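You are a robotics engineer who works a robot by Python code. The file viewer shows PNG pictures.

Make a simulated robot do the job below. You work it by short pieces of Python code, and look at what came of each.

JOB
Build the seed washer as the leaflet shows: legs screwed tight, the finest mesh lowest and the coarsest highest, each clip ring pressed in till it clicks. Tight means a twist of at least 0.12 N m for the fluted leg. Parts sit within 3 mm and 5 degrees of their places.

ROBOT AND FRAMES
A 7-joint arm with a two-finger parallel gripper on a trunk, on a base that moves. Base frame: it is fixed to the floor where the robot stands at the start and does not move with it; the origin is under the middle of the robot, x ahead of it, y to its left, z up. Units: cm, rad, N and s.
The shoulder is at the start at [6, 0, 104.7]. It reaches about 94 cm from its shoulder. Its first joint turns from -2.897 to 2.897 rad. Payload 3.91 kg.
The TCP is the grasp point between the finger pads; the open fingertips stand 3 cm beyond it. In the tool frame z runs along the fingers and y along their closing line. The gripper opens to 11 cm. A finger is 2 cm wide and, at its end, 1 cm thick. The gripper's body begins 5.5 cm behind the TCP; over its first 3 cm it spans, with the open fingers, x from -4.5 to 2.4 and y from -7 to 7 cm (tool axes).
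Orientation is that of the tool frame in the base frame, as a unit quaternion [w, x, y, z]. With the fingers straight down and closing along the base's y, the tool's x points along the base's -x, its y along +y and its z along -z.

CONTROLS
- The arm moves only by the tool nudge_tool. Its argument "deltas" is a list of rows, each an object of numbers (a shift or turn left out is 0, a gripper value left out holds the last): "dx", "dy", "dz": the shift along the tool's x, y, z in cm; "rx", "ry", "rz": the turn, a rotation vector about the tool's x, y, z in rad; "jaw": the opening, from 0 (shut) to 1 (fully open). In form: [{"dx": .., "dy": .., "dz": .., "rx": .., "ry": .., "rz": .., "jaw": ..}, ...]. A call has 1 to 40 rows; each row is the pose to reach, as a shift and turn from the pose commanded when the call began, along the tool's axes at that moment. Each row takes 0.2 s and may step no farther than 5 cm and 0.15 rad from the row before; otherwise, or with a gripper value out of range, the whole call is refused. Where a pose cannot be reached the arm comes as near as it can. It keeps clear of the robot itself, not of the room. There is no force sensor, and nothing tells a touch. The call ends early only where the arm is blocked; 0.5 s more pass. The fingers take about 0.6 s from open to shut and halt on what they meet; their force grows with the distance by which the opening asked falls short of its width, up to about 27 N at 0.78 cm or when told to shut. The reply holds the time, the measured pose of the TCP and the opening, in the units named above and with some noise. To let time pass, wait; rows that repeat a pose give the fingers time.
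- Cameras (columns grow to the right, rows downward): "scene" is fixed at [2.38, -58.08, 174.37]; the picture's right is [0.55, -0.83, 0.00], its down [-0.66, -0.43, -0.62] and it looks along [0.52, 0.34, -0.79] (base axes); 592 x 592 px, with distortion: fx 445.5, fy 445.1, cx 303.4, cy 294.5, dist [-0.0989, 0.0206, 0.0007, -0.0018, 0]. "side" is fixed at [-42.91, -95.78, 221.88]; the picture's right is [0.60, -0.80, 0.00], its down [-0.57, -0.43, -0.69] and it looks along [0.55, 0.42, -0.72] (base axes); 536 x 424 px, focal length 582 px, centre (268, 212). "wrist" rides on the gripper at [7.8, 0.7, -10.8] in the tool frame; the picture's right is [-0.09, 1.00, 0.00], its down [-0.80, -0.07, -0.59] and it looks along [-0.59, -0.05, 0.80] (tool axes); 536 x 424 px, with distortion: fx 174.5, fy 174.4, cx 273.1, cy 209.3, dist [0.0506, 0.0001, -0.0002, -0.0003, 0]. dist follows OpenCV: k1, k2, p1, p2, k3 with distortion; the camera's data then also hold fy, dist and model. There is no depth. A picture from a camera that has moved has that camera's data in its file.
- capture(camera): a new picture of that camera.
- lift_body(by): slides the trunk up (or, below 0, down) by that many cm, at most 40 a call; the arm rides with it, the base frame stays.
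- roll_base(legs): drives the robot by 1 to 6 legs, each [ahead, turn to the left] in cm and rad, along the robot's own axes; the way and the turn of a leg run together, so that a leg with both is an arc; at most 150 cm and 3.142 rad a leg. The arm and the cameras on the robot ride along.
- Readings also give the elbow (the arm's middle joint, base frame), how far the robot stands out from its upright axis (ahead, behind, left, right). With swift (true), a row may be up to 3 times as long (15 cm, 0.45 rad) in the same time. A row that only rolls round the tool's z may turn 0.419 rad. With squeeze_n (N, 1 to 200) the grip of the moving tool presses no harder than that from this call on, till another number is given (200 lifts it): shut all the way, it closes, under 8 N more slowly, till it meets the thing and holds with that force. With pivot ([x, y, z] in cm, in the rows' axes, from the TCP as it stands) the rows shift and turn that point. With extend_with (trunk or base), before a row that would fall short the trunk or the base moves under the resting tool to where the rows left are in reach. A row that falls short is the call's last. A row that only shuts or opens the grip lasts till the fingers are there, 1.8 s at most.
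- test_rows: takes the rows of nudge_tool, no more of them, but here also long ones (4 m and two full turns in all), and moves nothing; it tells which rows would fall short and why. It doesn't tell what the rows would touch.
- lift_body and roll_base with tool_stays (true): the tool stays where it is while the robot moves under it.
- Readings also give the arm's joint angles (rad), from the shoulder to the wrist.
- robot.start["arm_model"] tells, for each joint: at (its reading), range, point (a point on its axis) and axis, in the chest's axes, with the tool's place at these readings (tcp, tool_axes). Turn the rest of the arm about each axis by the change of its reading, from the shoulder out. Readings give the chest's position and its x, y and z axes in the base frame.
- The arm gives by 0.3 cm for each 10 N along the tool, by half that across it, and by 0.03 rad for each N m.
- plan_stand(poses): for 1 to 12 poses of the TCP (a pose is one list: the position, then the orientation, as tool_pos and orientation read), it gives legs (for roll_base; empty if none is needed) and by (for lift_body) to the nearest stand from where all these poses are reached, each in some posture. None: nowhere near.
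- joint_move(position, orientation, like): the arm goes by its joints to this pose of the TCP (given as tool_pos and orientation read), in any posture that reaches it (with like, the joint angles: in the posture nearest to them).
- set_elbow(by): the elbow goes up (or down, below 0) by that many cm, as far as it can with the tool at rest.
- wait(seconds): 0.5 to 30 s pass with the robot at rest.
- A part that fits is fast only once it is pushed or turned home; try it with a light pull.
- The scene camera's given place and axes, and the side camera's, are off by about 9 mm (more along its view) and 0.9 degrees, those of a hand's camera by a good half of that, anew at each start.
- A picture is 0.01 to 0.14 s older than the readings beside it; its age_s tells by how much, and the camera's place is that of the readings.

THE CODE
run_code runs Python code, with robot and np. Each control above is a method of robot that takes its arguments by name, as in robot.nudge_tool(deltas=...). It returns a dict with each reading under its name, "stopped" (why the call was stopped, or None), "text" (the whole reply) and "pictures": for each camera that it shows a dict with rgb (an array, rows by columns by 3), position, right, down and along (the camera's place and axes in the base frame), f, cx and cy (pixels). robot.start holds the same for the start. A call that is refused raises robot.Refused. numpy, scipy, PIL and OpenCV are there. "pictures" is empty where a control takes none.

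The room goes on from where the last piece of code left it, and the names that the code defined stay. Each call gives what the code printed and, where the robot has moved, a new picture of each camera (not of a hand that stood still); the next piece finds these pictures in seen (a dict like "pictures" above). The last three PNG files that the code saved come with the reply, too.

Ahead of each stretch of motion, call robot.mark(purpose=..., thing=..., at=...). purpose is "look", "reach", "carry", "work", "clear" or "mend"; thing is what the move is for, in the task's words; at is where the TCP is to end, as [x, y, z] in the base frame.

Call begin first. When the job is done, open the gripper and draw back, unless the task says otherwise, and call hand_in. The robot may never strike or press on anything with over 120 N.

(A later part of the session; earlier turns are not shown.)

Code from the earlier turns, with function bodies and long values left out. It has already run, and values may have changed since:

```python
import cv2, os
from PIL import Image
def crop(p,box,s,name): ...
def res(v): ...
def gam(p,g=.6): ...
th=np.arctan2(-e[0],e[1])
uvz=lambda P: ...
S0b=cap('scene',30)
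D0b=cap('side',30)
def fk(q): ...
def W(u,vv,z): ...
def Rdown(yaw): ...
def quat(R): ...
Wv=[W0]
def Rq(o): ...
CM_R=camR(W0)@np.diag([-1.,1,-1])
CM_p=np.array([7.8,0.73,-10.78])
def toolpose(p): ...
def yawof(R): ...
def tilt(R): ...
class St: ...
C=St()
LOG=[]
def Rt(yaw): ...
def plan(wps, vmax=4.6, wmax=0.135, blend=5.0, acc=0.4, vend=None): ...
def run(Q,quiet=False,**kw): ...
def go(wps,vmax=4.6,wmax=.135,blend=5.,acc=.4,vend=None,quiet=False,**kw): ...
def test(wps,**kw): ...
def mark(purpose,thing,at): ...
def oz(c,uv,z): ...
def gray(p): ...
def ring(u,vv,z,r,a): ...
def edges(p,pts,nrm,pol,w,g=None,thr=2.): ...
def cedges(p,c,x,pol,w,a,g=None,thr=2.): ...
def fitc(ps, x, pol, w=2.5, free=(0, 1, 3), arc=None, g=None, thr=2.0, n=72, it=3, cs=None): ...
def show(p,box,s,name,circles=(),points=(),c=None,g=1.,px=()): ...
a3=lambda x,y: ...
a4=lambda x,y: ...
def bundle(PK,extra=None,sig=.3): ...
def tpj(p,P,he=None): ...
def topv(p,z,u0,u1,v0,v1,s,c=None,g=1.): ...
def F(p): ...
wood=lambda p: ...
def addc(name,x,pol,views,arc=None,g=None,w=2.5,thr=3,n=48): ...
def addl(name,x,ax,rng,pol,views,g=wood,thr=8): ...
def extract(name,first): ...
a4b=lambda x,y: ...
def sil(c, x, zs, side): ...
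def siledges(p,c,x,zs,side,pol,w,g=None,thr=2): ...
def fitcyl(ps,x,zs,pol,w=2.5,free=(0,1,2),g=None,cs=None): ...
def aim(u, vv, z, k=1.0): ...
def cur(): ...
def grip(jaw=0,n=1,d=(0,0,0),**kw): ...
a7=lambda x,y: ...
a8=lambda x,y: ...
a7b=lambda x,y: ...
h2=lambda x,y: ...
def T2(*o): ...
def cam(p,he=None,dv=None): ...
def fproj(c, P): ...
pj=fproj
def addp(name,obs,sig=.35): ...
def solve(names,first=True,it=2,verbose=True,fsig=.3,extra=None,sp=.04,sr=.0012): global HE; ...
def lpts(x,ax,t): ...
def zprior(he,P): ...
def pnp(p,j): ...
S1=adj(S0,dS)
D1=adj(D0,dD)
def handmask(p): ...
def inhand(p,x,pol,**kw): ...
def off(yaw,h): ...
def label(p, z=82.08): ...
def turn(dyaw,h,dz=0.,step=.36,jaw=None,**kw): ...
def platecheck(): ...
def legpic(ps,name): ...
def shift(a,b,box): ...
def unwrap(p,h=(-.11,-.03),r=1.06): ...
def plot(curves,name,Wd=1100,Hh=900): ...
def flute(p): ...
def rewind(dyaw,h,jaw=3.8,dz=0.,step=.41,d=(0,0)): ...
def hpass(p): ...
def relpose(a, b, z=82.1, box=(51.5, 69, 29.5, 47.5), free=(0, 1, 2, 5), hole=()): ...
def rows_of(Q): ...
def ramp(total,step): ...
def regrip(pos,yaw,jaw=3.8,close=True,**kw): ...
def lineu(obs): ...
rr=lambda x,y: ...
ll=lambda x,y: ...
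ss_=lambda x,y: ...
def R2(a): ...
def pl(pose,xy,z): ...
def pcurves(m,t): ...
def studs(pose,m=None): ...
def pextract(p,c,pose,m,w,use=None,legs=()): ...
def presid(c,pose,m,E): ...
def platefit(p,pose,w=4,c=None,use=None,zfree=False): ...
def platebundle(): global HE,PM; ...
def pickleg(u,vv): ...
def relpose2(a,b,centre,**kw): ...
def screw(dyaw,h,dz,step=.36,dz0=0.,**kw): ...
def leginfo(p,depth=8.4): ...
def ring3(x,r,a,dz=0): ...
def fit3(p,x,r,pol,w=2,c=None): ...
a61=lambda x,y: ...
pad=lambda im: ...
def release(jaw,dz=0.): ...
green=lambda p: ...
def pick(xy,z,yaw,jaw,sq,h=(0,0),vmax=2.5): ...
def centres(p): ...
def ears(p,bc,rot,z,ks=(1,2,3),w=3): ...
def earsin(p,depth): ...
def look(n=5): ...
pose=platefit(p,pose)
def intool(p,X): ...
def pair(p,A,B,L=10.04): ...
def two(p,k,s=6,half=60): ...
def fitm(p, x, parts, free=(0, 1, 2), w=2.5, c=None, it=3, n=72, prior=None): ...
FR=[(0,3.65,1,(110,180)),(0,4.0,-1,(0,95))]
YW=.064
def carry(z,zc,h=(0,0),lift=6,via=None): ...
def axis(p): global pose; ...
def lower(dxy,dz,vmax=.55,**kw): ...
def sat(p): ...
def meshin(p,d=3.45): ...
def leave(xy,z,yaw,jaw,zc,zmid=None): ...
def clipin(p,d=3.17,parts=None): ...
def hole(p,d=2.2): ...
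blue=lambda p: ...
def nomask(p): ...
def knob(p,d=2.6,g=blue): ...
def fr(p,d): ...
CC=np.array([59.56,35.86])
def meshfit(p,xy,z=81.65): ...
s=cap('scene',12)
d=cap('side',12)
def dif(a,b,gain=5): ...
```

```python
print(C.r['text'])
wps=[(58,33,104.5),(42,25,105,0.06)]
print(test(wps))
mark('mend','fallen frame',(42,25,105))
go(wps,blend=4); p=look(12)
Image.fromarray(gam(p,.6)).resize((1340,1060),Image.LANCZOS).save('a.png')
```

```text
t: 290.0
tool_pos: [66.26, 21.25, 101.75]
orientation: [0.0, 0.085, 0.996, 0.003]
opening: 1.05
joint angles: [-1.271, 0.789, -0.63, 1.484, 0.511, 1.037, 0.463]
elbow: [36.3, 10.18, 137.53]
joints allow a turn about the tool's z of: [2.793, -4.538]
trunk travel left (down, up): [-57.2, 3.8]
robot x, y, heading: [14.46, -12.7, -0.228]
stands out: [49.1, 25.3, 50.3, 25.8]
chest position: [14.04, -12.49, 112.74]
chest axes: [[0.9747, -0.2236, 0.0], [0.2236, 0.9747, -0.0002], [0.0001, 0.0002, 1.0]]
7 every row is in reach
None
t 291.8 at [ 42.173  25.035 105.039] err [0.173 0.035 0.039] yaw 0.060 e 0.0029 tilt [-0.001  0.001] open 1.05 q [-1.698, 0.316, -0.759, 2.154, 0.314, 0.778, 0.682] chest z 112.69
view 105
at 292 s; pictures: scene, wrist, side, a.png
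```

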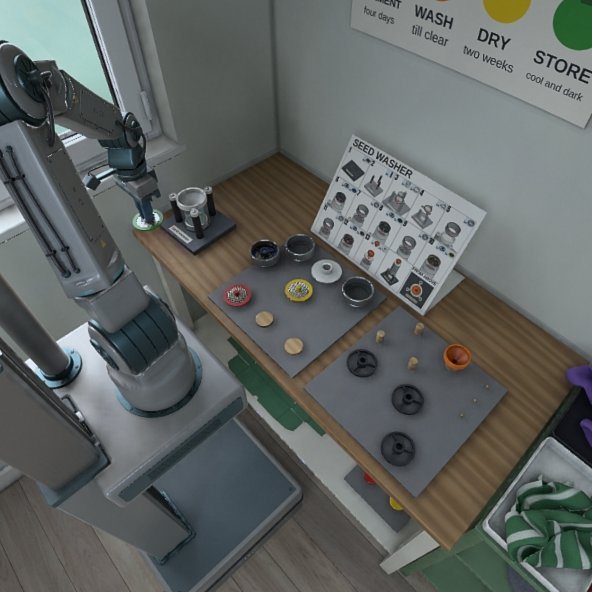

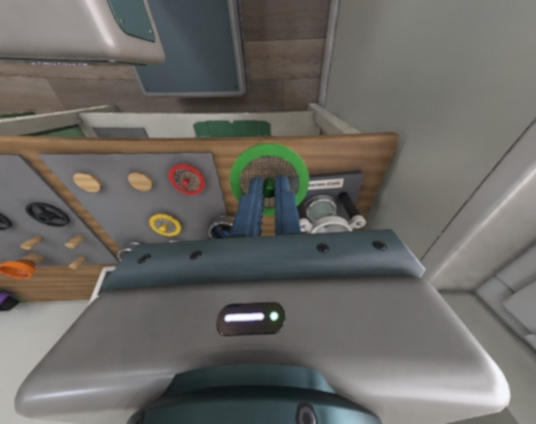

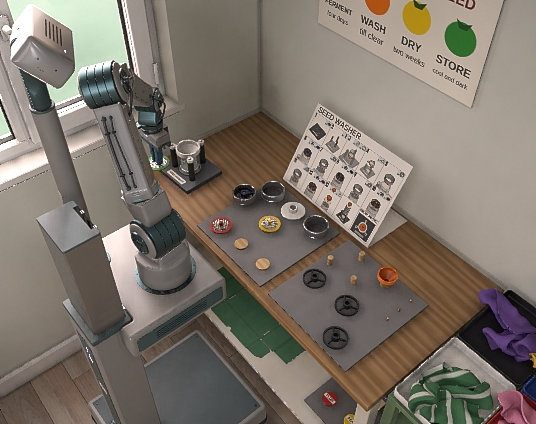

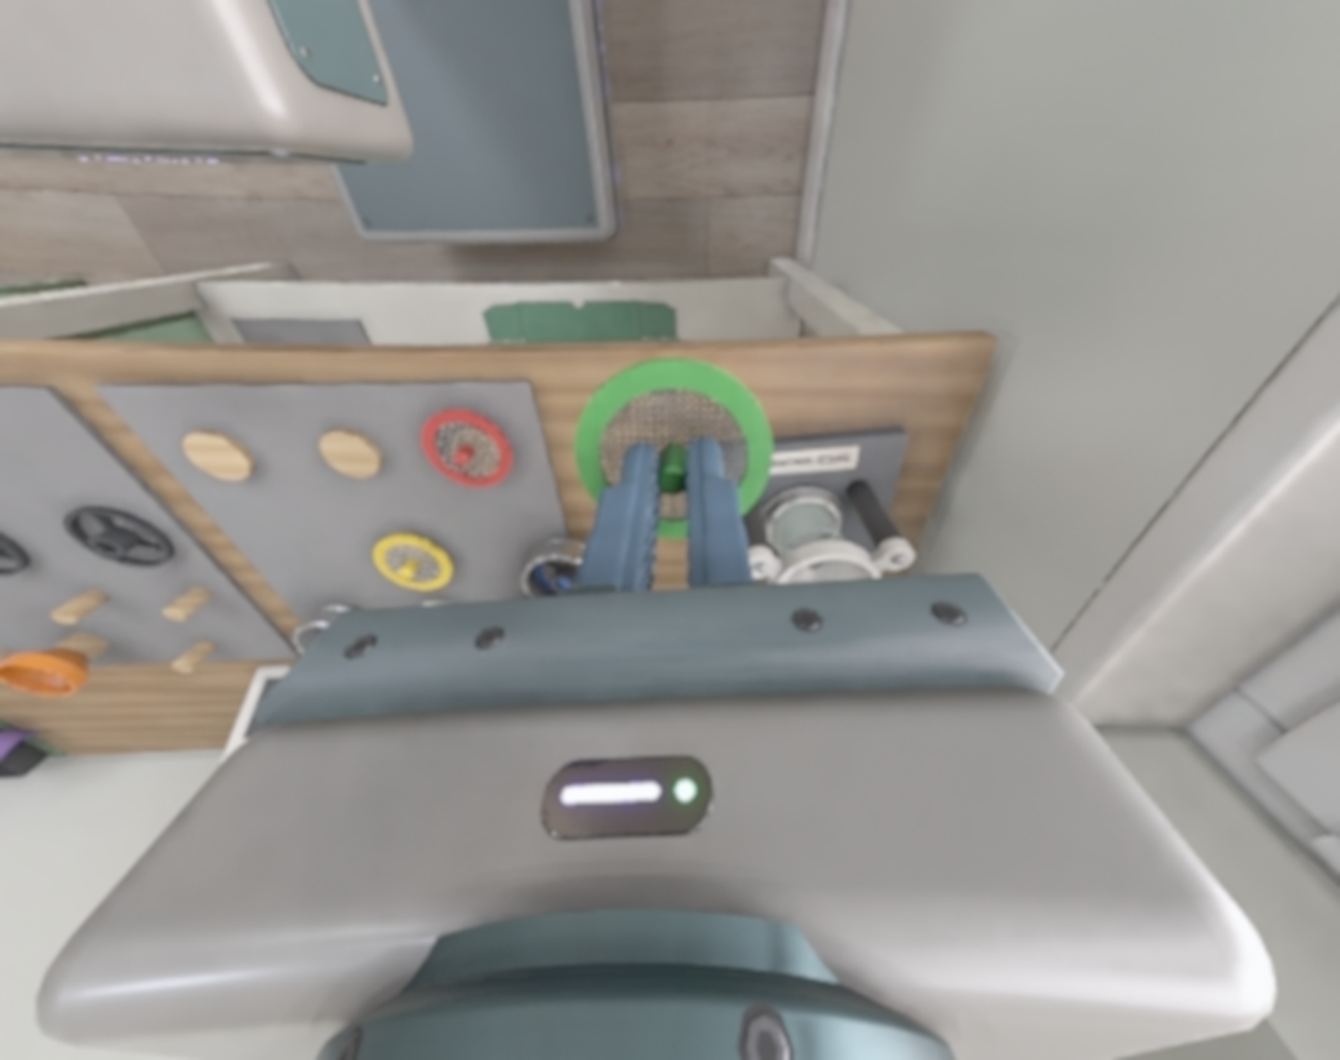

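```python
mark('mend','green mesh',(52.4,-4.4,85.1))
go([(50,16,103,0.03),(52.3,-4.5,93,0),(52.3,-4.5,86.2,0)],blend=[8,4]); p=look(8)
show(p,(205,100,335,220),8,'a.png',g=.8)
```

```text
t 294.4 at [52.437 -4.407 86.263] err [0.137 0.093 0.063] yaw 0.000 e 0.0010 tilt [0.003 0.001] open 1.05 q [-0.22, 0.614, -0.084, 2.491, 0.958, 0.061, -0.798] chest z 112.52
view 106
at 294 s; pictures: scene, wrist, side, a.png
```

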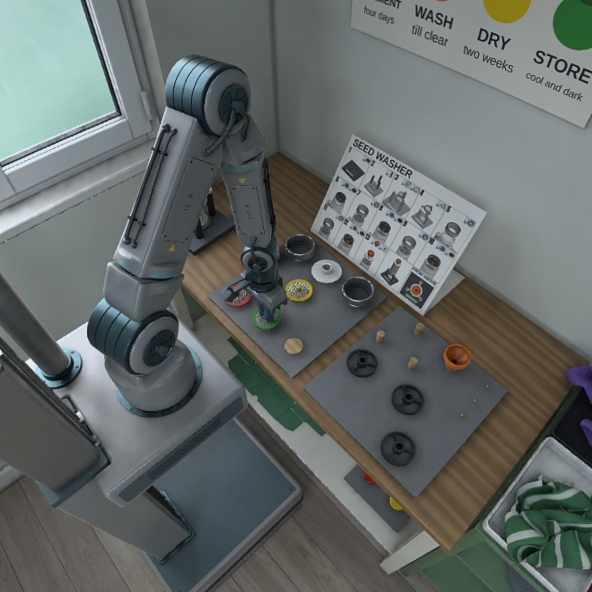

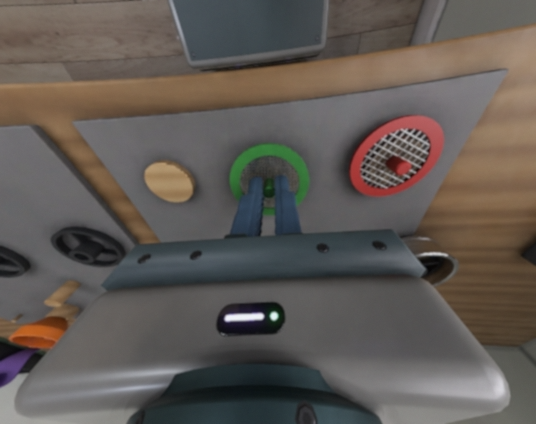

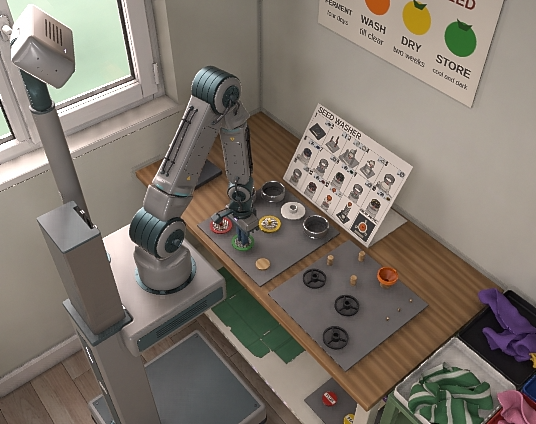

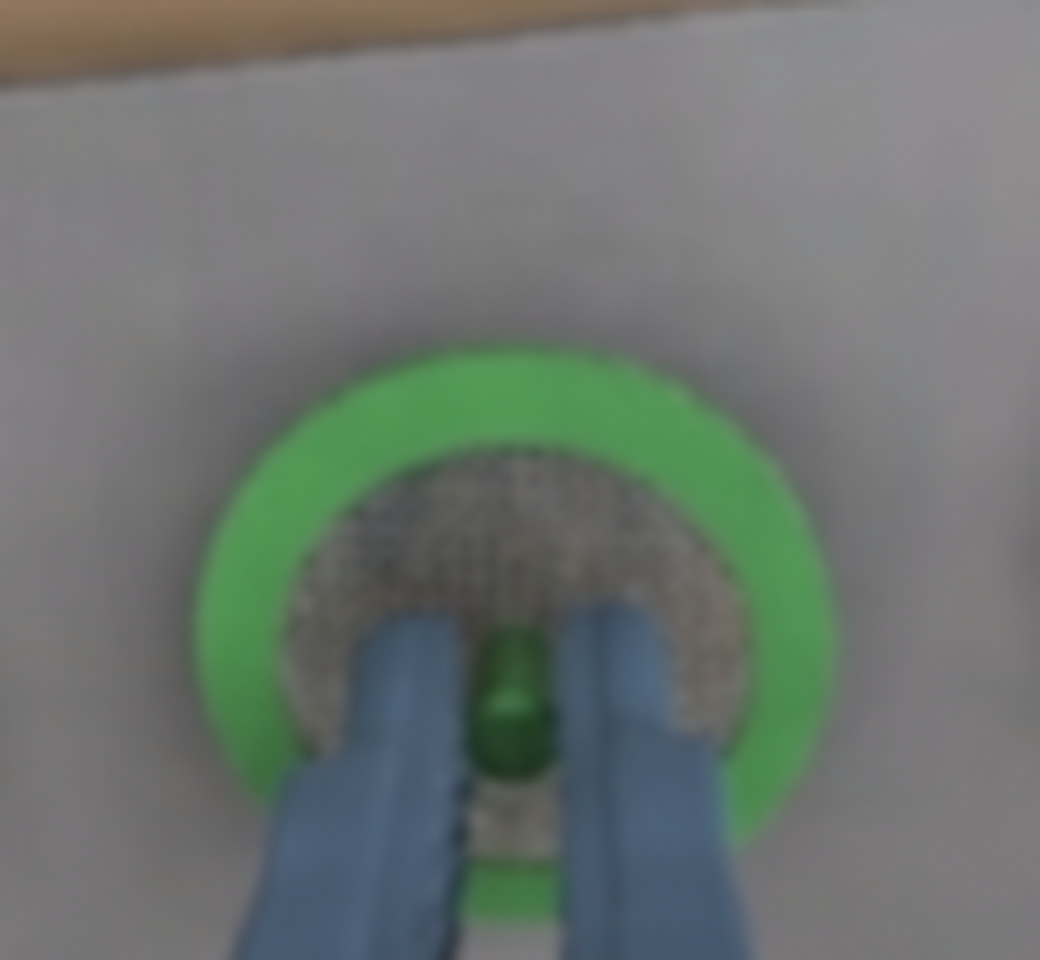

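```python
q=cur(); run([np.r_[q[:2],z,q[3:]] for z in (85.7,85.25,85.0)])
release(3.0,0.05)
for tgt in ((93,24.5,87.5,-.8),(90,24,87.5,-1.1),(88,24,87.5,-1.4)):
    print(tgt); test([(52.3,-4.5,93),(68,16,94,-.4),tgt])
# leaflet top corners, back wall
def tri(c1,p1,c2,p2):
    A=[];b=[]
    for c,px in((c1,p1),(c2,p2)):
        o=uvz(c['position']); e=oz(c,np.array(px,float),80.)[0]-o; e/=np.linalg.norm(e); M=np.eye(3)-np.outer(e,e); A.append(M); b.append(M@o)
    return np.linalg.lstsq(np.vstack(A),np.concatenate(b),rcond=None)[0]
print(tri(S1,(280+328/4.5,110+109/4.5),D1,(250+377/5.5,90+70/5.5)),tri(S1,(280+932/4.5,110+462/4.5),D1,(250+897/5.5,90+423/5.5)))
```

```text
t 295.2 at [52.512 -4.529 85.139] err [ 0.212 -0.029  0.139] yaw 0.000 e 0.0015 tilt [0.001 0.001] open 1.05 q [-0.154, 0.651, -0.012, 2.482, 0.958, 0.012, -0.806] chest z 112.52
(93, 24.5, 87.5, -0.8)
15 would fall short: row 14, 15 (row 14: the arm is stretched; short by 3.3 cm and 0.052 rad; no clear posture reaches the last pose from here; it does with the base 20.0 cm ahead and 0.0 to the left; with extend_with the robot looks for a place from which the rows are in reach)
(90, 24, 87.5, -1.1)
14 would fall short: row 14 (row 14: the arm is stretched; short by 2.0 cm and 0.052 rad; no clear posture reaches the last pose from here; it does with the base 10.0 cm ahead and 0.0 to the left; it does with the tool turned by [0.122, -0.506, 0.0] rad about the base axes; with extend_with the robot looks for a place from which the rows are in reach)
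(88, 24, 87.5, -1.4)
16 every row is in reach
[ 99.339  13.141 105.392] [ 98.224 -29.868 106.237]
at 296 s; pictures: scene, wrist, side
```

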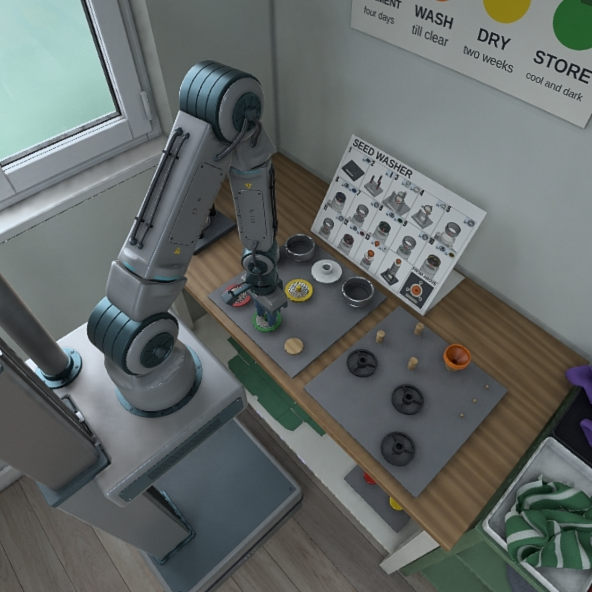

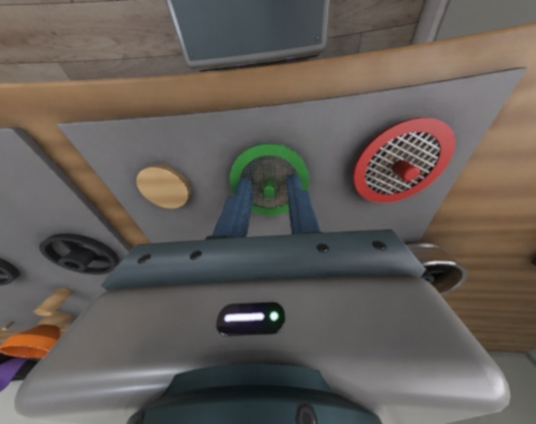

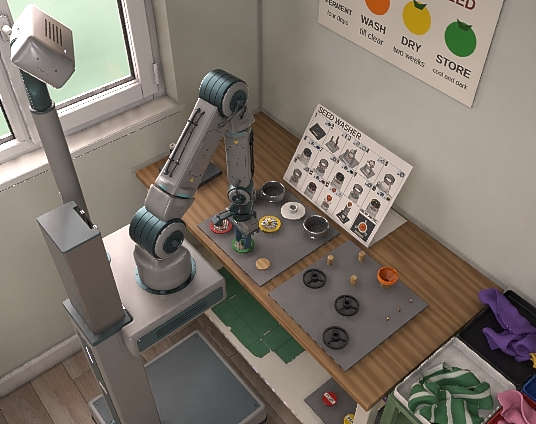

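```python
hm=handmask(Wv[106]); Image.fromarray((hm*255).astype(np.uint8)).save('a.png')
def camat(P,R):
    c=dict(Wv[106]); c['position']=W(*P)+R@CM_p; c['right'],c['down'],c['along']=(R@CM_R.T).T; return c
c0=camat(uvz(Wv[106]['tp']),Wv[106]['tR']); print(c0['right'],Wv[106]['right'],c0['position'],Wv[106]['position'])
G=np.array([(u,v,82.5) for u in (90,94,98) for v in range(10,-26,-5)],float)
def vis(P,R):
    c=camat(P,R); o=uvz(c['position']); px=pj(c,G); al=(np.array([W(*g) for g in G])-c['position'])@c['along']
    t=(o[1]-12.7)/(o[1]-G[:,1]); X=o+(G-o)*t[:,None]; under=X[:,0]>83.3+(X[:,2]-80.6)*.63
    ok=(al>0)&(px[:,0]>3)&(px[:,0]<533)&(px[:,1]>3)&(px[:,1]<421)&under
    ok&=~hm[np.clip(px[:,1].astype(int),0,423),np.clip(px[:,0].astype(int),0,535)]
    return ok,o
for P in ((88,24,87),(86,27,87),(84,26,87),(86,23,87)):
    print(P,[(round(y,1),int(vis(P,Rt(y))[0].sum())) for y in np.arange(0,-3.2,-.2)])
```

```text
[0.317 0.949 0.002] [0.317 0.949 0.002] [ 42.53 -13.94  97.02] [ 42.53 -13.94  97.02]
(88, 24, 87) [(np.float64(0.0), 2), (np.float64(-0.2), 1), (np.float64(-0.4), 0), (np.float64(-0.6), 0), (np.float64(-0.8), 0), (np.float64(-1.0), 0), (np.float64(-1.2), 0), (np.float64(-1.4), 0), (np.float64(-1.6), 0), (np.float64(-1.8), 0), (np.float64(-2.0), 0), (np.float64(-2.2), 8), (np.float64(-2.4), 18), (np.float64(-2.6), 11), (np.float64(-2.8), 6), (np.float64(-3.0), 4)]
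(86, 27, 87) [(np.float64(0.0), 3), (np.float64(-0.2), 0), (np.float64(-0.4), 0), (np.float64(-0.6), 0), (np.float64(-0.8), 0), (np.float64(-1.0), 0), (np.float64(-1.2), 0), (np.float64(-1.4), 0), (np.float64(-1.6), 0), (np.float64(-1.8), 0), (np.float64(-2.0), 0), (np.float64(-2.2), 14), (np.float64(-2.4), 15), (np.float64(-2.6), 6), (np.float64(-2.8), 3), (np.float64(-3.0), 1)]
(84, 26, 87) [(np.float64(0.0), 0), (np.float64(-0.2), 0), (np.float64(-0.4), 0), (np.float64(-0.6), 0), (np.float64(-0.8), 0), (np.float64(-1.0), 0), (np.float64(-1.2), 0), (np.float64(-1.4), 0), (np.float64(-1.6), 0), (np.float64(-1.8), 0), (np.float64(-2.0), 3), (np.float64(-2.2), 15), (np.float64(-2.4), 10), (np.float64(-2.6), 5), (np.float64(-2.8), 3), (np.float64(-3.0), 1)]
(86, 23, 87) [(np.float64(0.0), 1), (np.float64(-0.2), 0), (np.float64(-0.4), 0), (np.float64(-0.6), 0), (np.float64(-0.8), 0), (np.float64(-1.0), 0), (np.float64(-1.2), 0), (np.float64(-1.4), 0), (np.float64(-1.6), 0), (np.float64(-1.8), 0), (np.float64(-2.0), 1), (np.float64(-2.2), 14), (np.float64(-2.4), 16), (np.float64(-2.6), 9), (np.float64(-2.8), 6), (np.float64(-3.0), 3)]
at 296 s; pictures: a.png
```

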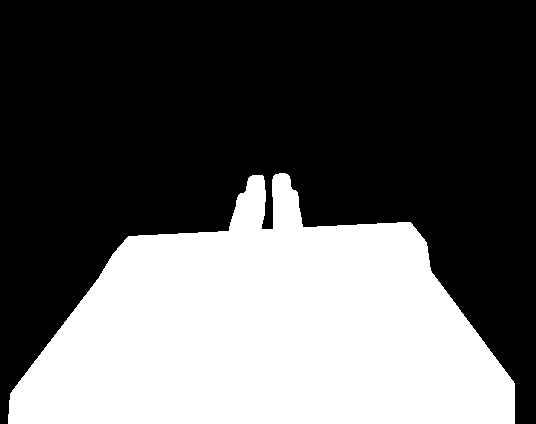

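```python
q=cur(); wps=[(q[0],q[1],94),(72,17,95,-1.3),(86.3,25.5,88,-2.3)]
test(wps,blend=[4,8])
mark('mend','fallen frame',(86.3,25.5,88))
go(wps,blend=[4,8]); p=look(12)
Image.fromarray(gam(p,.6)).resize((1340,1060),Image.LANCZOS).save('a.png')
```

```text
21 every row is in reach
t 300.5 at [86.286 25.591 88.194] err [-0.014  0.091  0.194] yaw -2.300 e 0.0001 tilt [ 0.    -0.001] open 3.05 q [-0.688, 1.492, -0.977, 0.503, 1.0, 1.368, 2.578] chest z 112.74
view 107
at 300 s; pictures: scene, wrist, side, a.png
```

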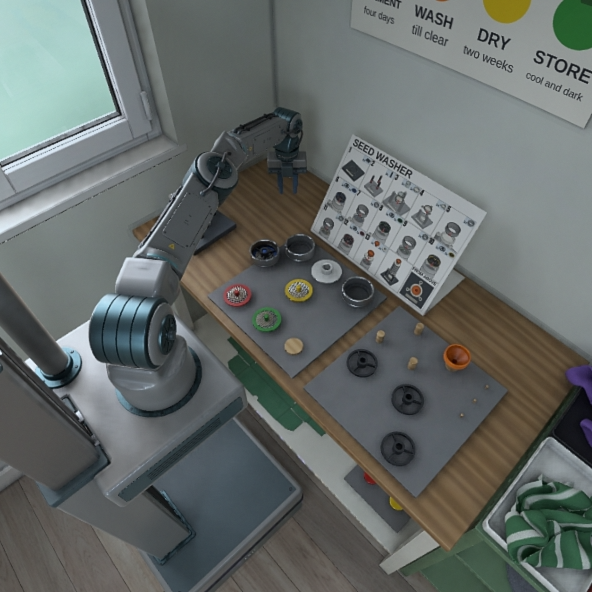

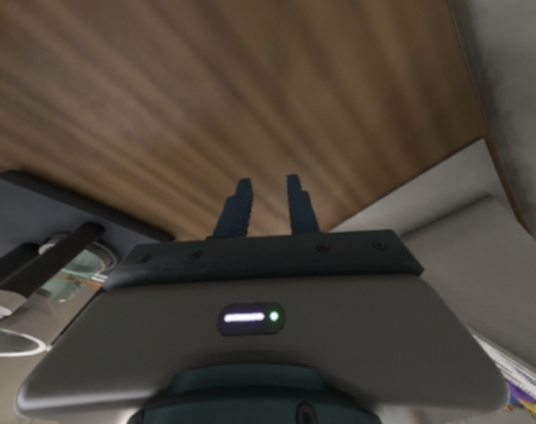

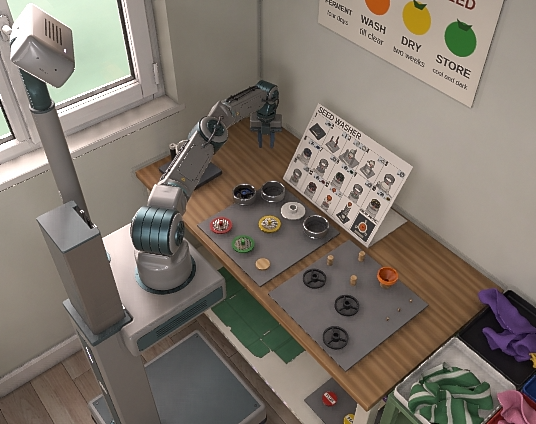

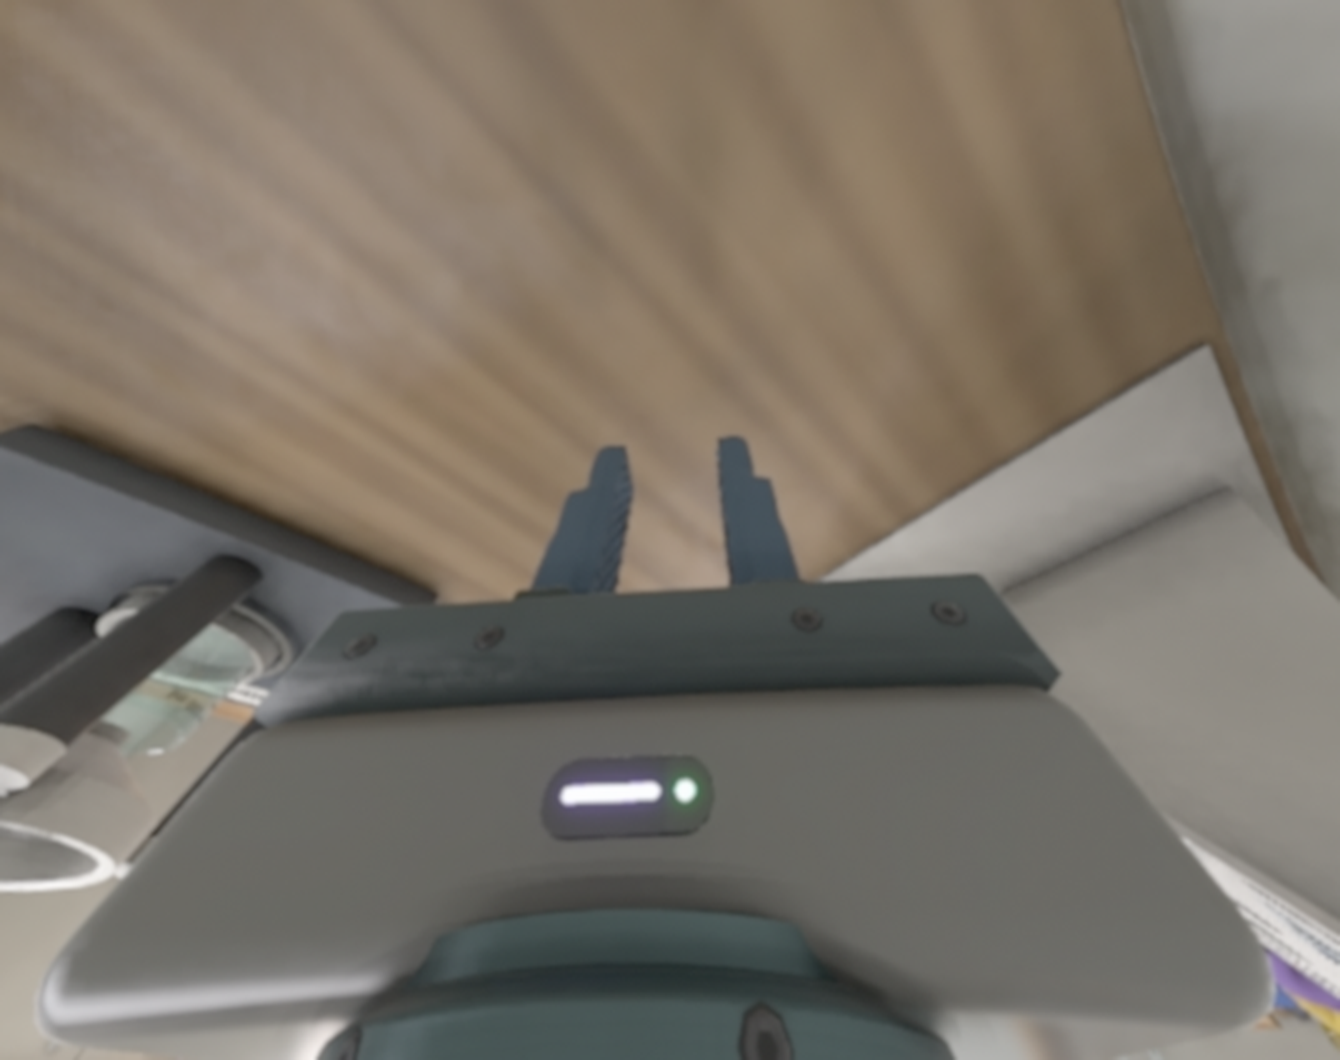

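```python
print(C.r['elbow'],uvz(np.array(C.r['elbow'])))
q=Wv[104]; x0=oz(cam(q),np.array([139.5,177.5]),83.85)[0]; print(x0)
xC=fitc(q,(x0[0],x0[1],83.85,3.85),2,free=(0,1,2),w=4); print(xC,fitc.q); print(fit3(q,(*xC[:3],0,0),3.85,2),fit3.q)
xD=fitc(q,(74.5,7,83.85,3.85),2,free=(0,1,2),w=4); print(xD,fitc.q)
mark('mend','frame with blue mesh',(xC[0],xC[1],84.9))
go([(80,22,92,-1.7),(xC[0],xC[1],93,0,9.5),(xC[0]-.1,xC[1]-.1,89.2,0,9.5)],blend=[6,3]); p=look(12)
x=fitm(p,xC[:3],FR,w=4); x=fitm(p,x,FR); print(x,fitm.q,intool(p,x)); print(fit3(p,(*x,0,0),3.83,2),fit3.q)
show(p,(195,95,345,235),7,'a.png',g=.7,circles=[(*x,3.65),(*x,4.0)])
```

```text
[55.0, 0.34, 113.9] [ 53.421  13.09  113.9  ]
[65.866 12.491 83.85 ]
[66.13  12.393 83.799  3.85 ] (72, 0.13)
[66.249 12.189 83.535 -0.027 -0.012] (90, 0.17)
[74.581  7.422 83.958  3.85 ] (67, 0.14)
t 304.9 at [66.194 12.326 89.215] err [0.164 0.033 0.015] yaw 0.000 e -0.0002 tilt [-0.001  0.002] open 9.56 q [-0.901, 0.831, -0.593, 1.906, 0.764, 0.642, -0.169] chest z 112.65
view 108
[66.11  12.378 83.974] [(28, 0.12, 0.3), (38, -0.12, 0.31)] [0.082 0.04  5.241]
[66.27  12.407 83.67  -0.02   0.016] (90, 0.27)
at 305 s; pictures: scene, wrist, side, a.png
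```

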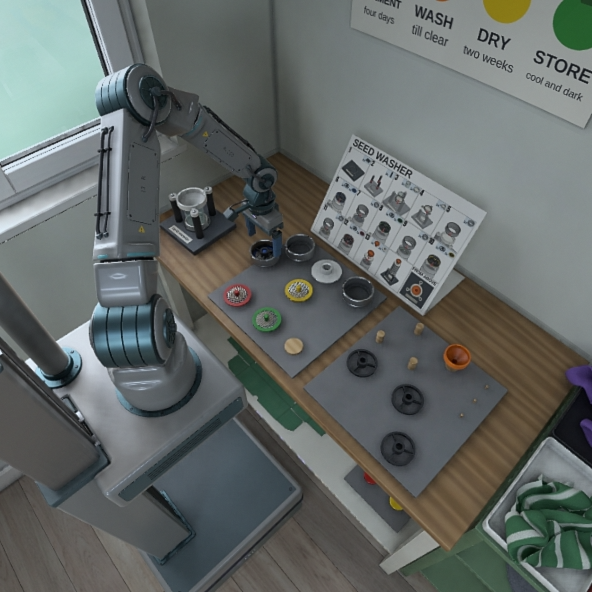

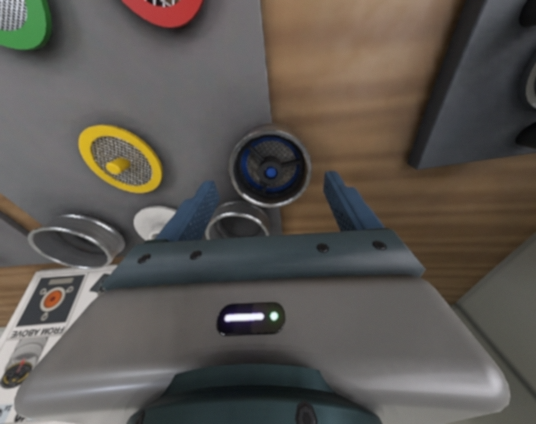

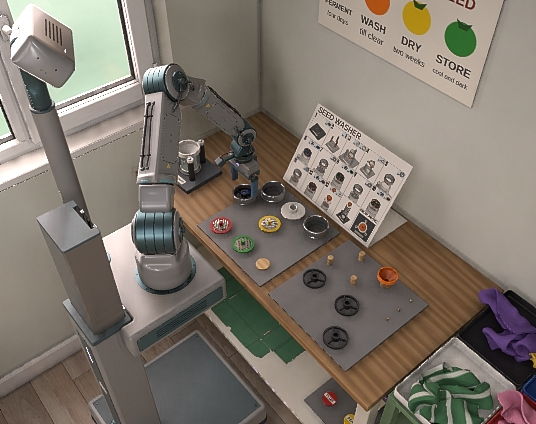

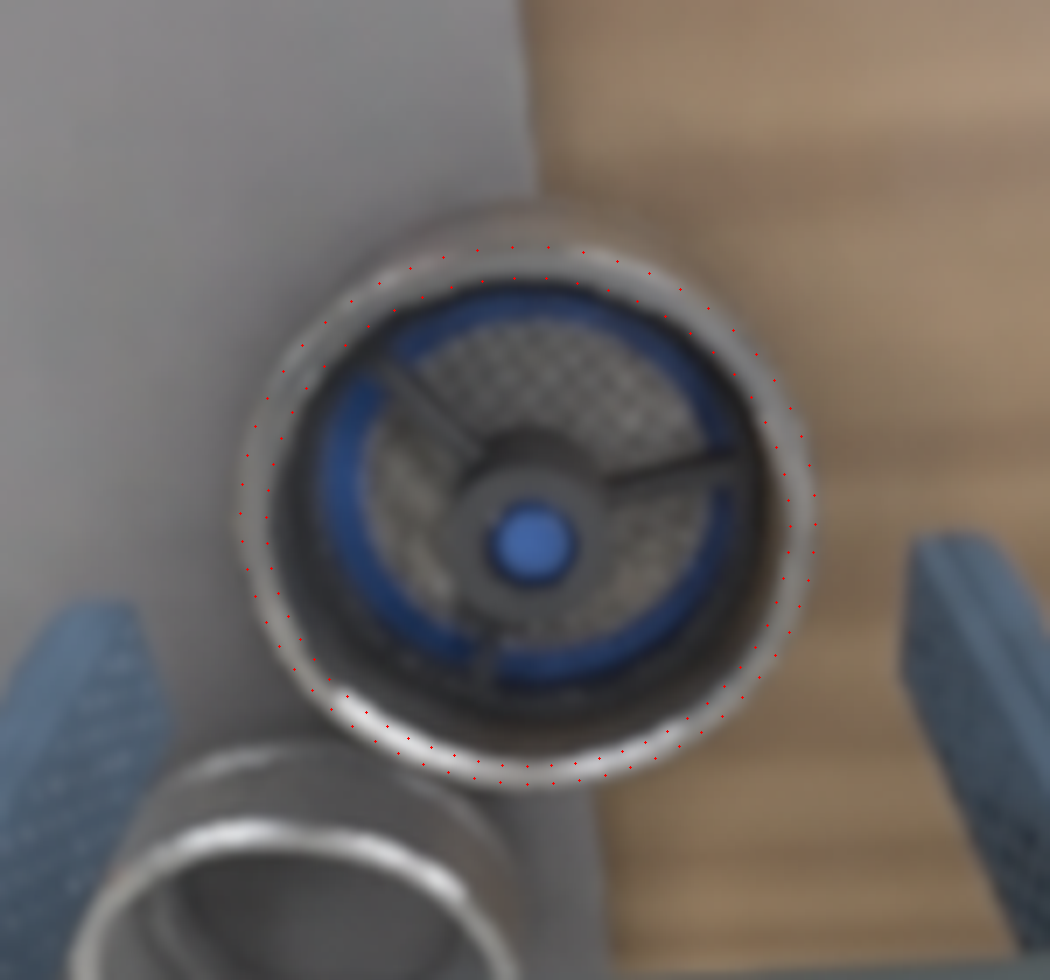

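```python
p=pick(x[:2],84.9,0,9.5,20)
print(fr(p,1.0)); print(knob(p,1.7)); tp=uvz(p['tp']); print(fit3(p,(tp[0],tp[1],tp[2]-1,0,0),3.83,2),fit3.q)
print('ref',fit3(Wv[98],(*(uvz(Wv[98]['tp'])-[0,0,1]),0,0),3.83,2),uvz(Wv[98]['tp']),tp)
show(p,(205,125,335,245),8,'a.png',g=.7)
```

```text
t 307.3 at [66.197 12.465 84.788] err [ 0.251  0.12  -0.097] yaw 0.000 e 0.0000 tilt [0.001 0.001] open 8.14 q [-0.85, 0.909, -0.518, 1.887, 0.815, 0.567, -0.206] chest z 112.65
view 109
(array([0.124, 0.071, 0.915]), [(24, 0.01, 0.28), (19, -0.09, 0.53)])
(array([0.052, 0.06 , 1.506, 0.55 ]), (36, 0.08))
[66.349 12.431 83.419 -0.007 -0.024] (76, 0.18)
ref [ 63.839 -14.378  83.529  -0.007  -0.012] [ 63.7   -14.349  84.838] [66.197 12.465 84.788]
at 307 s; pictures: scene, wrist, side, a.png
```

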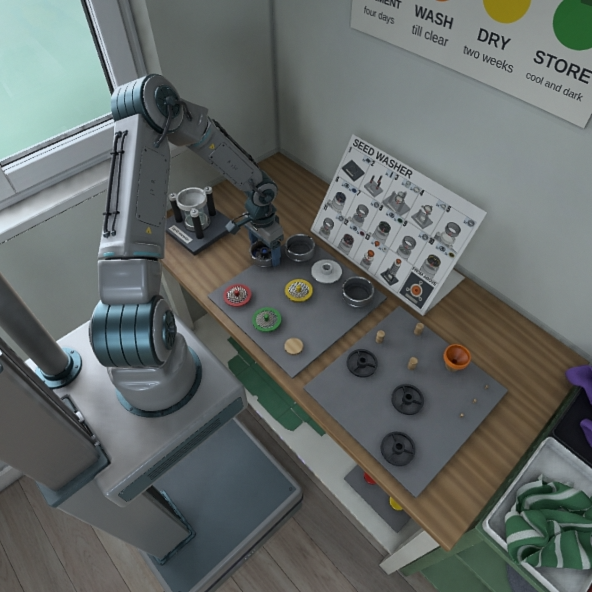

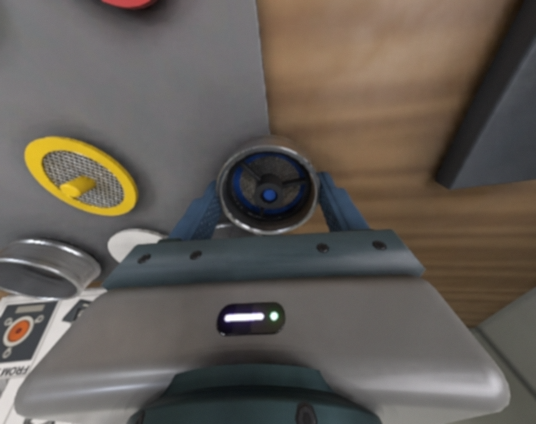

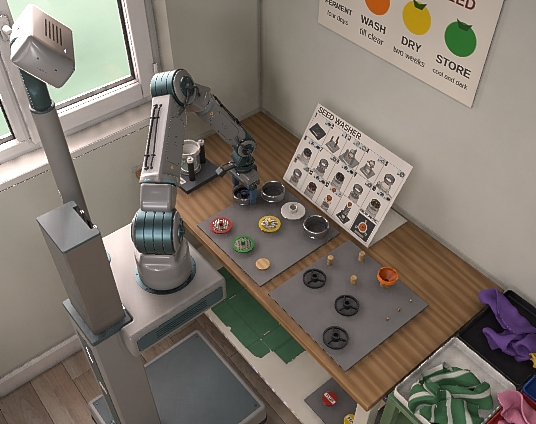

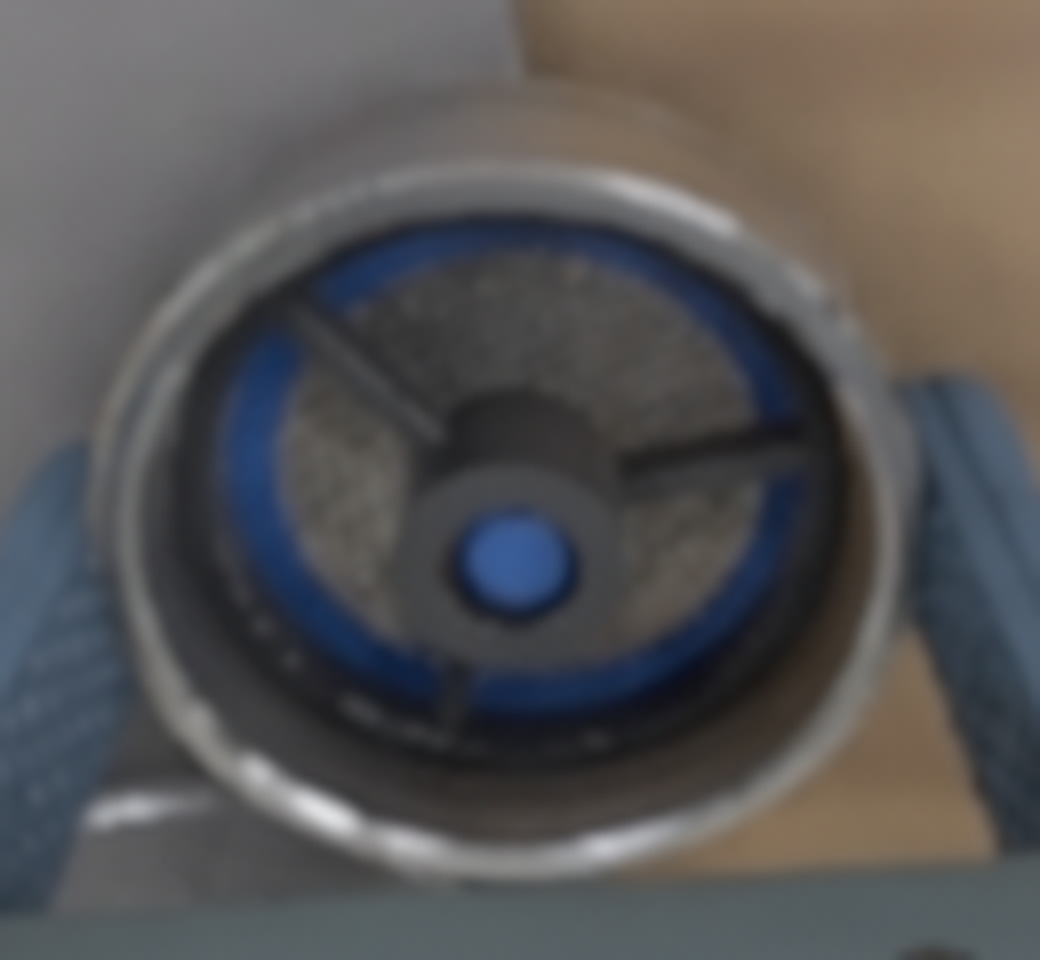

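```python
mark('mend','frame with blue mesh',(CC[0],CC[1],95.5))
q=cur(); t=np.r_[CC,0]-off(YW,(0.15,0))
go([(q[0],q[1],96),(t[0]+1.5,t[1]-13,100.5,YW),(t[0],t[1],100,YW),(t[0],t[1],96.6)],blend=[4,6,2.5]); p=look(12)
print(axis(p)); print(fr(p,.9),pose)
show(p,(190,90,350,250),6,'a.png',g=.7)
```

```text
t 309.7 at [60.21  35.668 96.407] err [ 0.5   -0.202 -0.193] yaw 0.064 e 0.0020 tilt [0.001 0.001] open 8.14 q [-1.297, 0.894, -0.686, 1.51, 0.642, 0.97, 0.367] chest z 112.65
view 110
{'model': array([ 0.347,  0.228, 14.676]), 'feet': array([ 0.383,  0.231, 14.815]), 'ears': array([0.333, 0.238, 5.281])}
(array([0.118, 0.075, 0.955]), [(27, 0.02, 0.15), (17, -0.01, 0.26)]) [59.842 35.893  0.063]
at 310 s; pictures: scene, wrist, side, a.png
```

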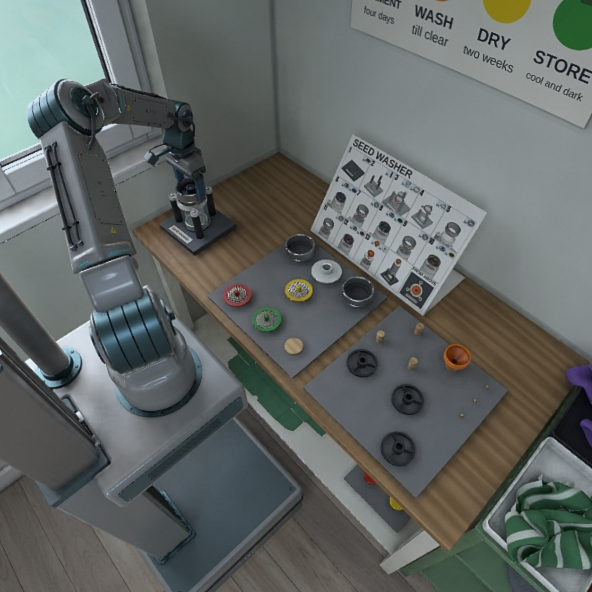

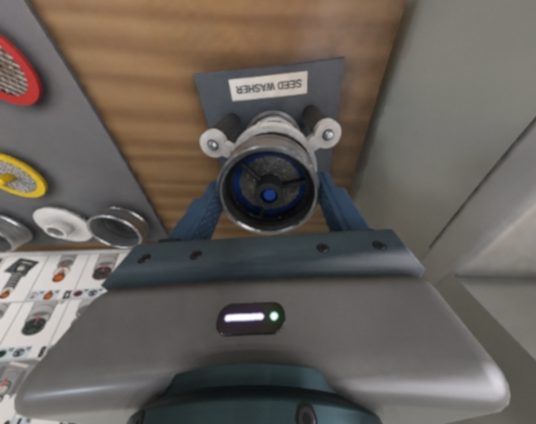

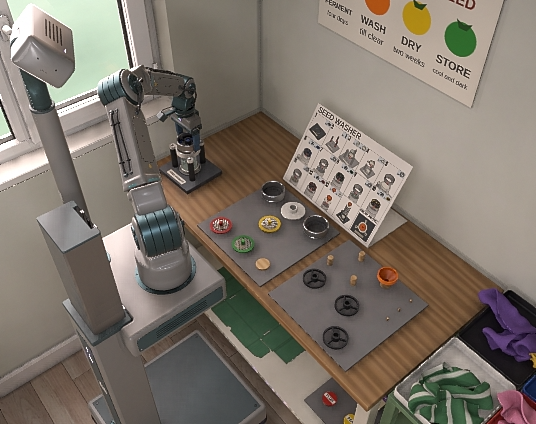

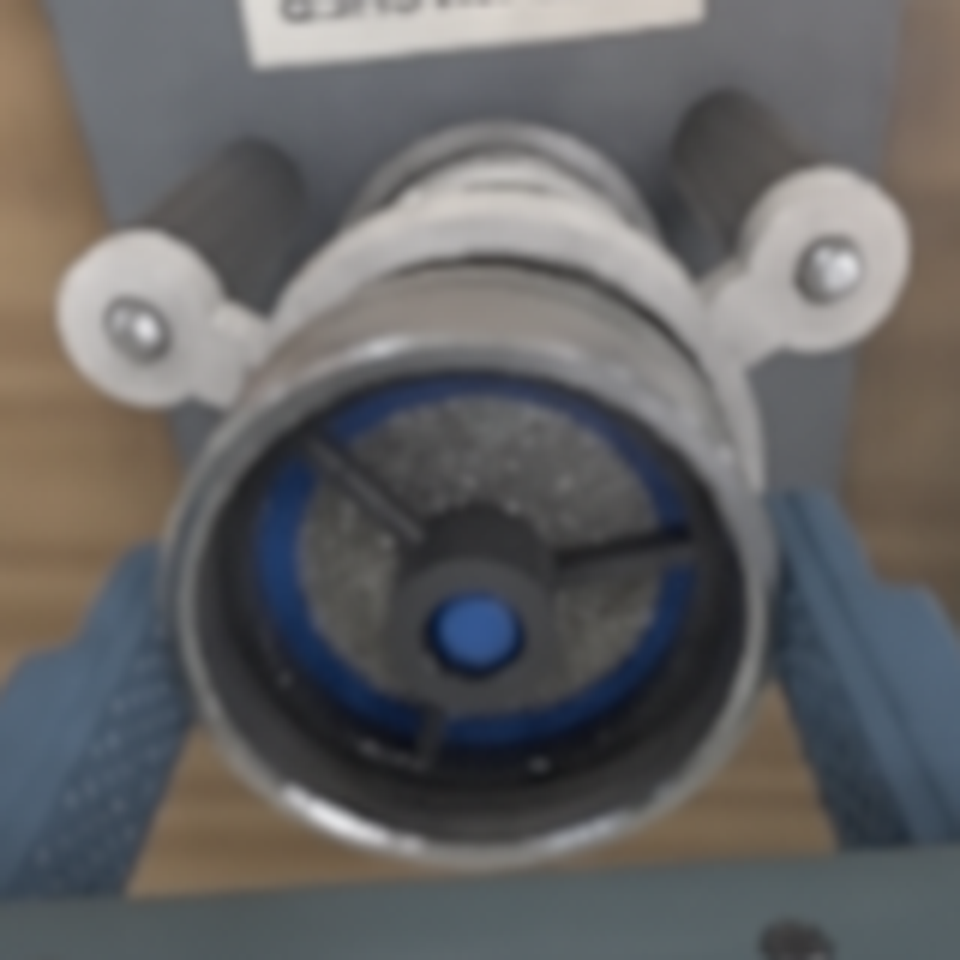

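```python
p=lower((0.15,0.17),1.2,vmax=.35)
print(axis(p)); print(fr(p,.9))
show(p,(190,90,350,250),6,'a.png',g=.7)
```

```text
t 310.9 at [59.955 36.046 95.671] err [0.406 0.016 0.271] yaw 0.064 e 0.0025 tilt [0.002 0.003] open 8.14 q [-1.295, 0.909, -0.675, 1.506, 0.649, 0.956, 0.372] chest z 112.65
view 111
{'model': array([ 0.105, -0.127, 13.933]), 'feet': array([ 0.146, -0.141, 13.951]), 'ears': array([ 0.097, -0.123,  4.329])}
(array([0.117, 0.075, 0.958]), [(27, 0.04, 0.18), (18, 0.02, 0.3)])
at 311 s; pictures: scene, wrist, side, a.png
```

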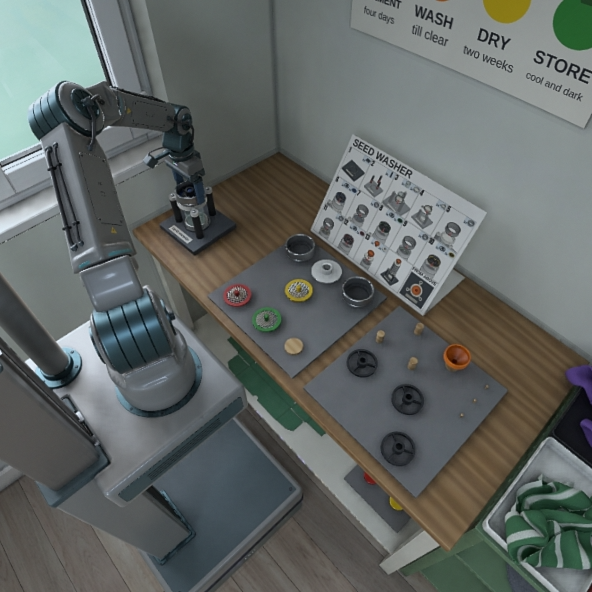

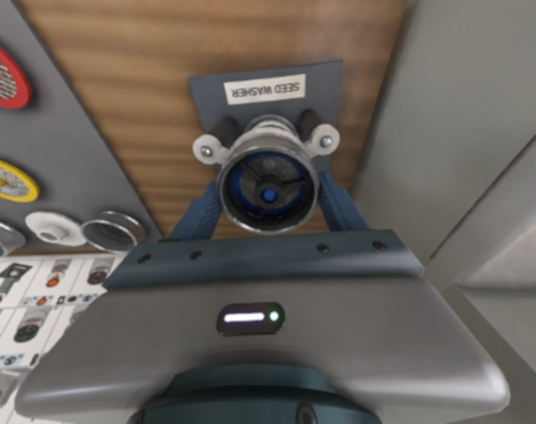

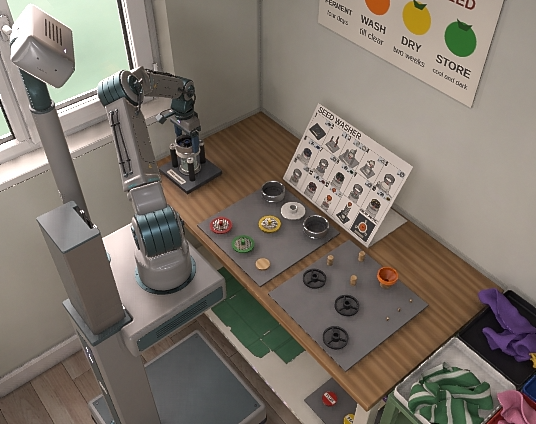

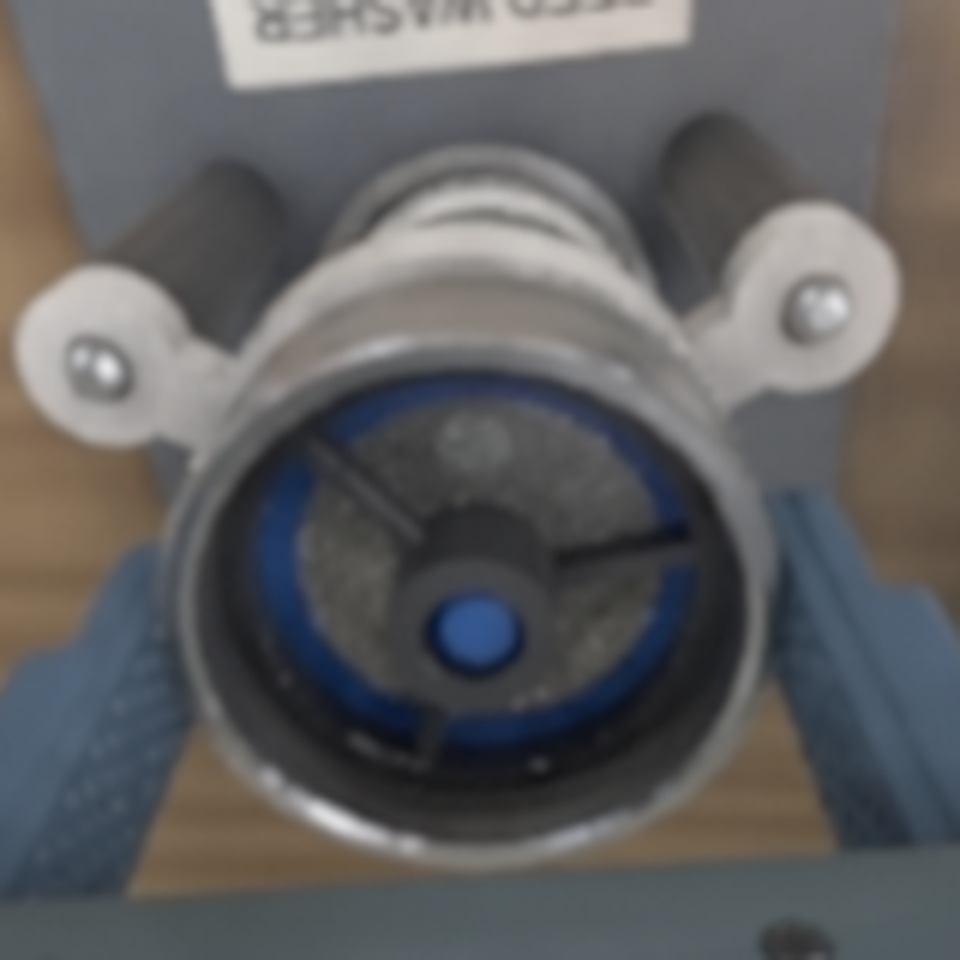

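```python
q=cur(); d=off(q[3],(-0.02,-0.09)); run([np.r_[q[:2]+d,q[2]+.1,q[3:]]],quiet=True)
release(9.3,0.1); p=look(8); print(axis(p),fr(p,.9))
mark('mend','clip ring',(CC[0],CC[1],96.65))
q=cur(); run([np.r_[q[:2],z,q[3],j] for z,j in ((97,9.3),(98.4,9.3),(98.7,9.3),(98.7,9.3),(98.7,6),(98.6,3.4))]); p=look(10)
print(axis(p),fr(p,4.1)); print(knob(p,4.8))
show(p,(190,90,350,250),6,'a.png',g=.7)
```

```text
Traceback (most recent call last):
  File "code149", line 1, in <module>
    q=cur(); d=off(q[3],(-0.02,-0.09)); run([np.r_[q[:2]+d,q[2]+.1,q[3:]]],quiet=True)
                                                   ~~~~~^~
ValueError: operands could not be broadcast together with shapes (2,) (3,)
at 311 s; pictures: none, as the robot has not moved
```

```python
q=cur(); d=off(q[3],(-0.02,-0.09)); run([np.r_[q[:2]+d[:2],q[2]+.1,q[3:]]],quiet=True)
release(9.3,0.1); p=look(8); print(axis(p),fr(p,.9))
mark('mend','clip ring',(CC[0],CC[1],96.65))
q=cur(); run([np.r_[q[:2],z,q[3],j] for z,j in ((97,9.3),(98.4,9.3),(98.7,9.3))])
run([np.r_[q[:2],98.7,q[3],3.4]]); p=look(10)
print(axis(p),fr(p,4.1)); print(knob(p,4.8))
show(p,(190,90,350,250),6,'a.png',g=.7)
```

```text
view 112
{'model': array([-0.037, -0.058, 13.951]), 'feet': array([-0.01 , -0.062, 14.076]), 'ears': array([-0.035, -0.063,  4.415])} (array([0.035, 0.095, 1.035]), [(28, 0.05, 0.21), (22, -0.13, 0.35)])
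t 313.1 at [59.743 35.936 98.735] err [ 0.168 -0.005  0.035] yaw 0.064 e 0.0019 tilt [0.002 0.001] open 9.34 q [-1.307, 0.857, -0.695, 1.503, 0.613, 1.005, 0.393] chest z 112.64
t 315.1 at [59.682 35.956 98.695] err [ 0.107  0.015 -0.005] yaw 0.064 e 0.0021 tilt [ 0.002 -0.001] open 3.42 q [-1.309, 0.859, -0.695, 1.503, 0.611, 1.005, 0.394] chest z 112.64
view 113
{'model': array([-0.056, -0.013, 16.97 ]), 'feet': array([-0.032, -0.014, 17.182]), 'ears': array([-0.051, -0.014,  7.505])} (array([0.017, 0.095, 4.143]), [(28, 0.03, 0.15), (15, -0.16, 0.36)])
(array([0.05 , 0.133, 4.471, 0.55 ]), (36, 0.08))
at 315 s; pictures: scene, wrist, side, a.png
```

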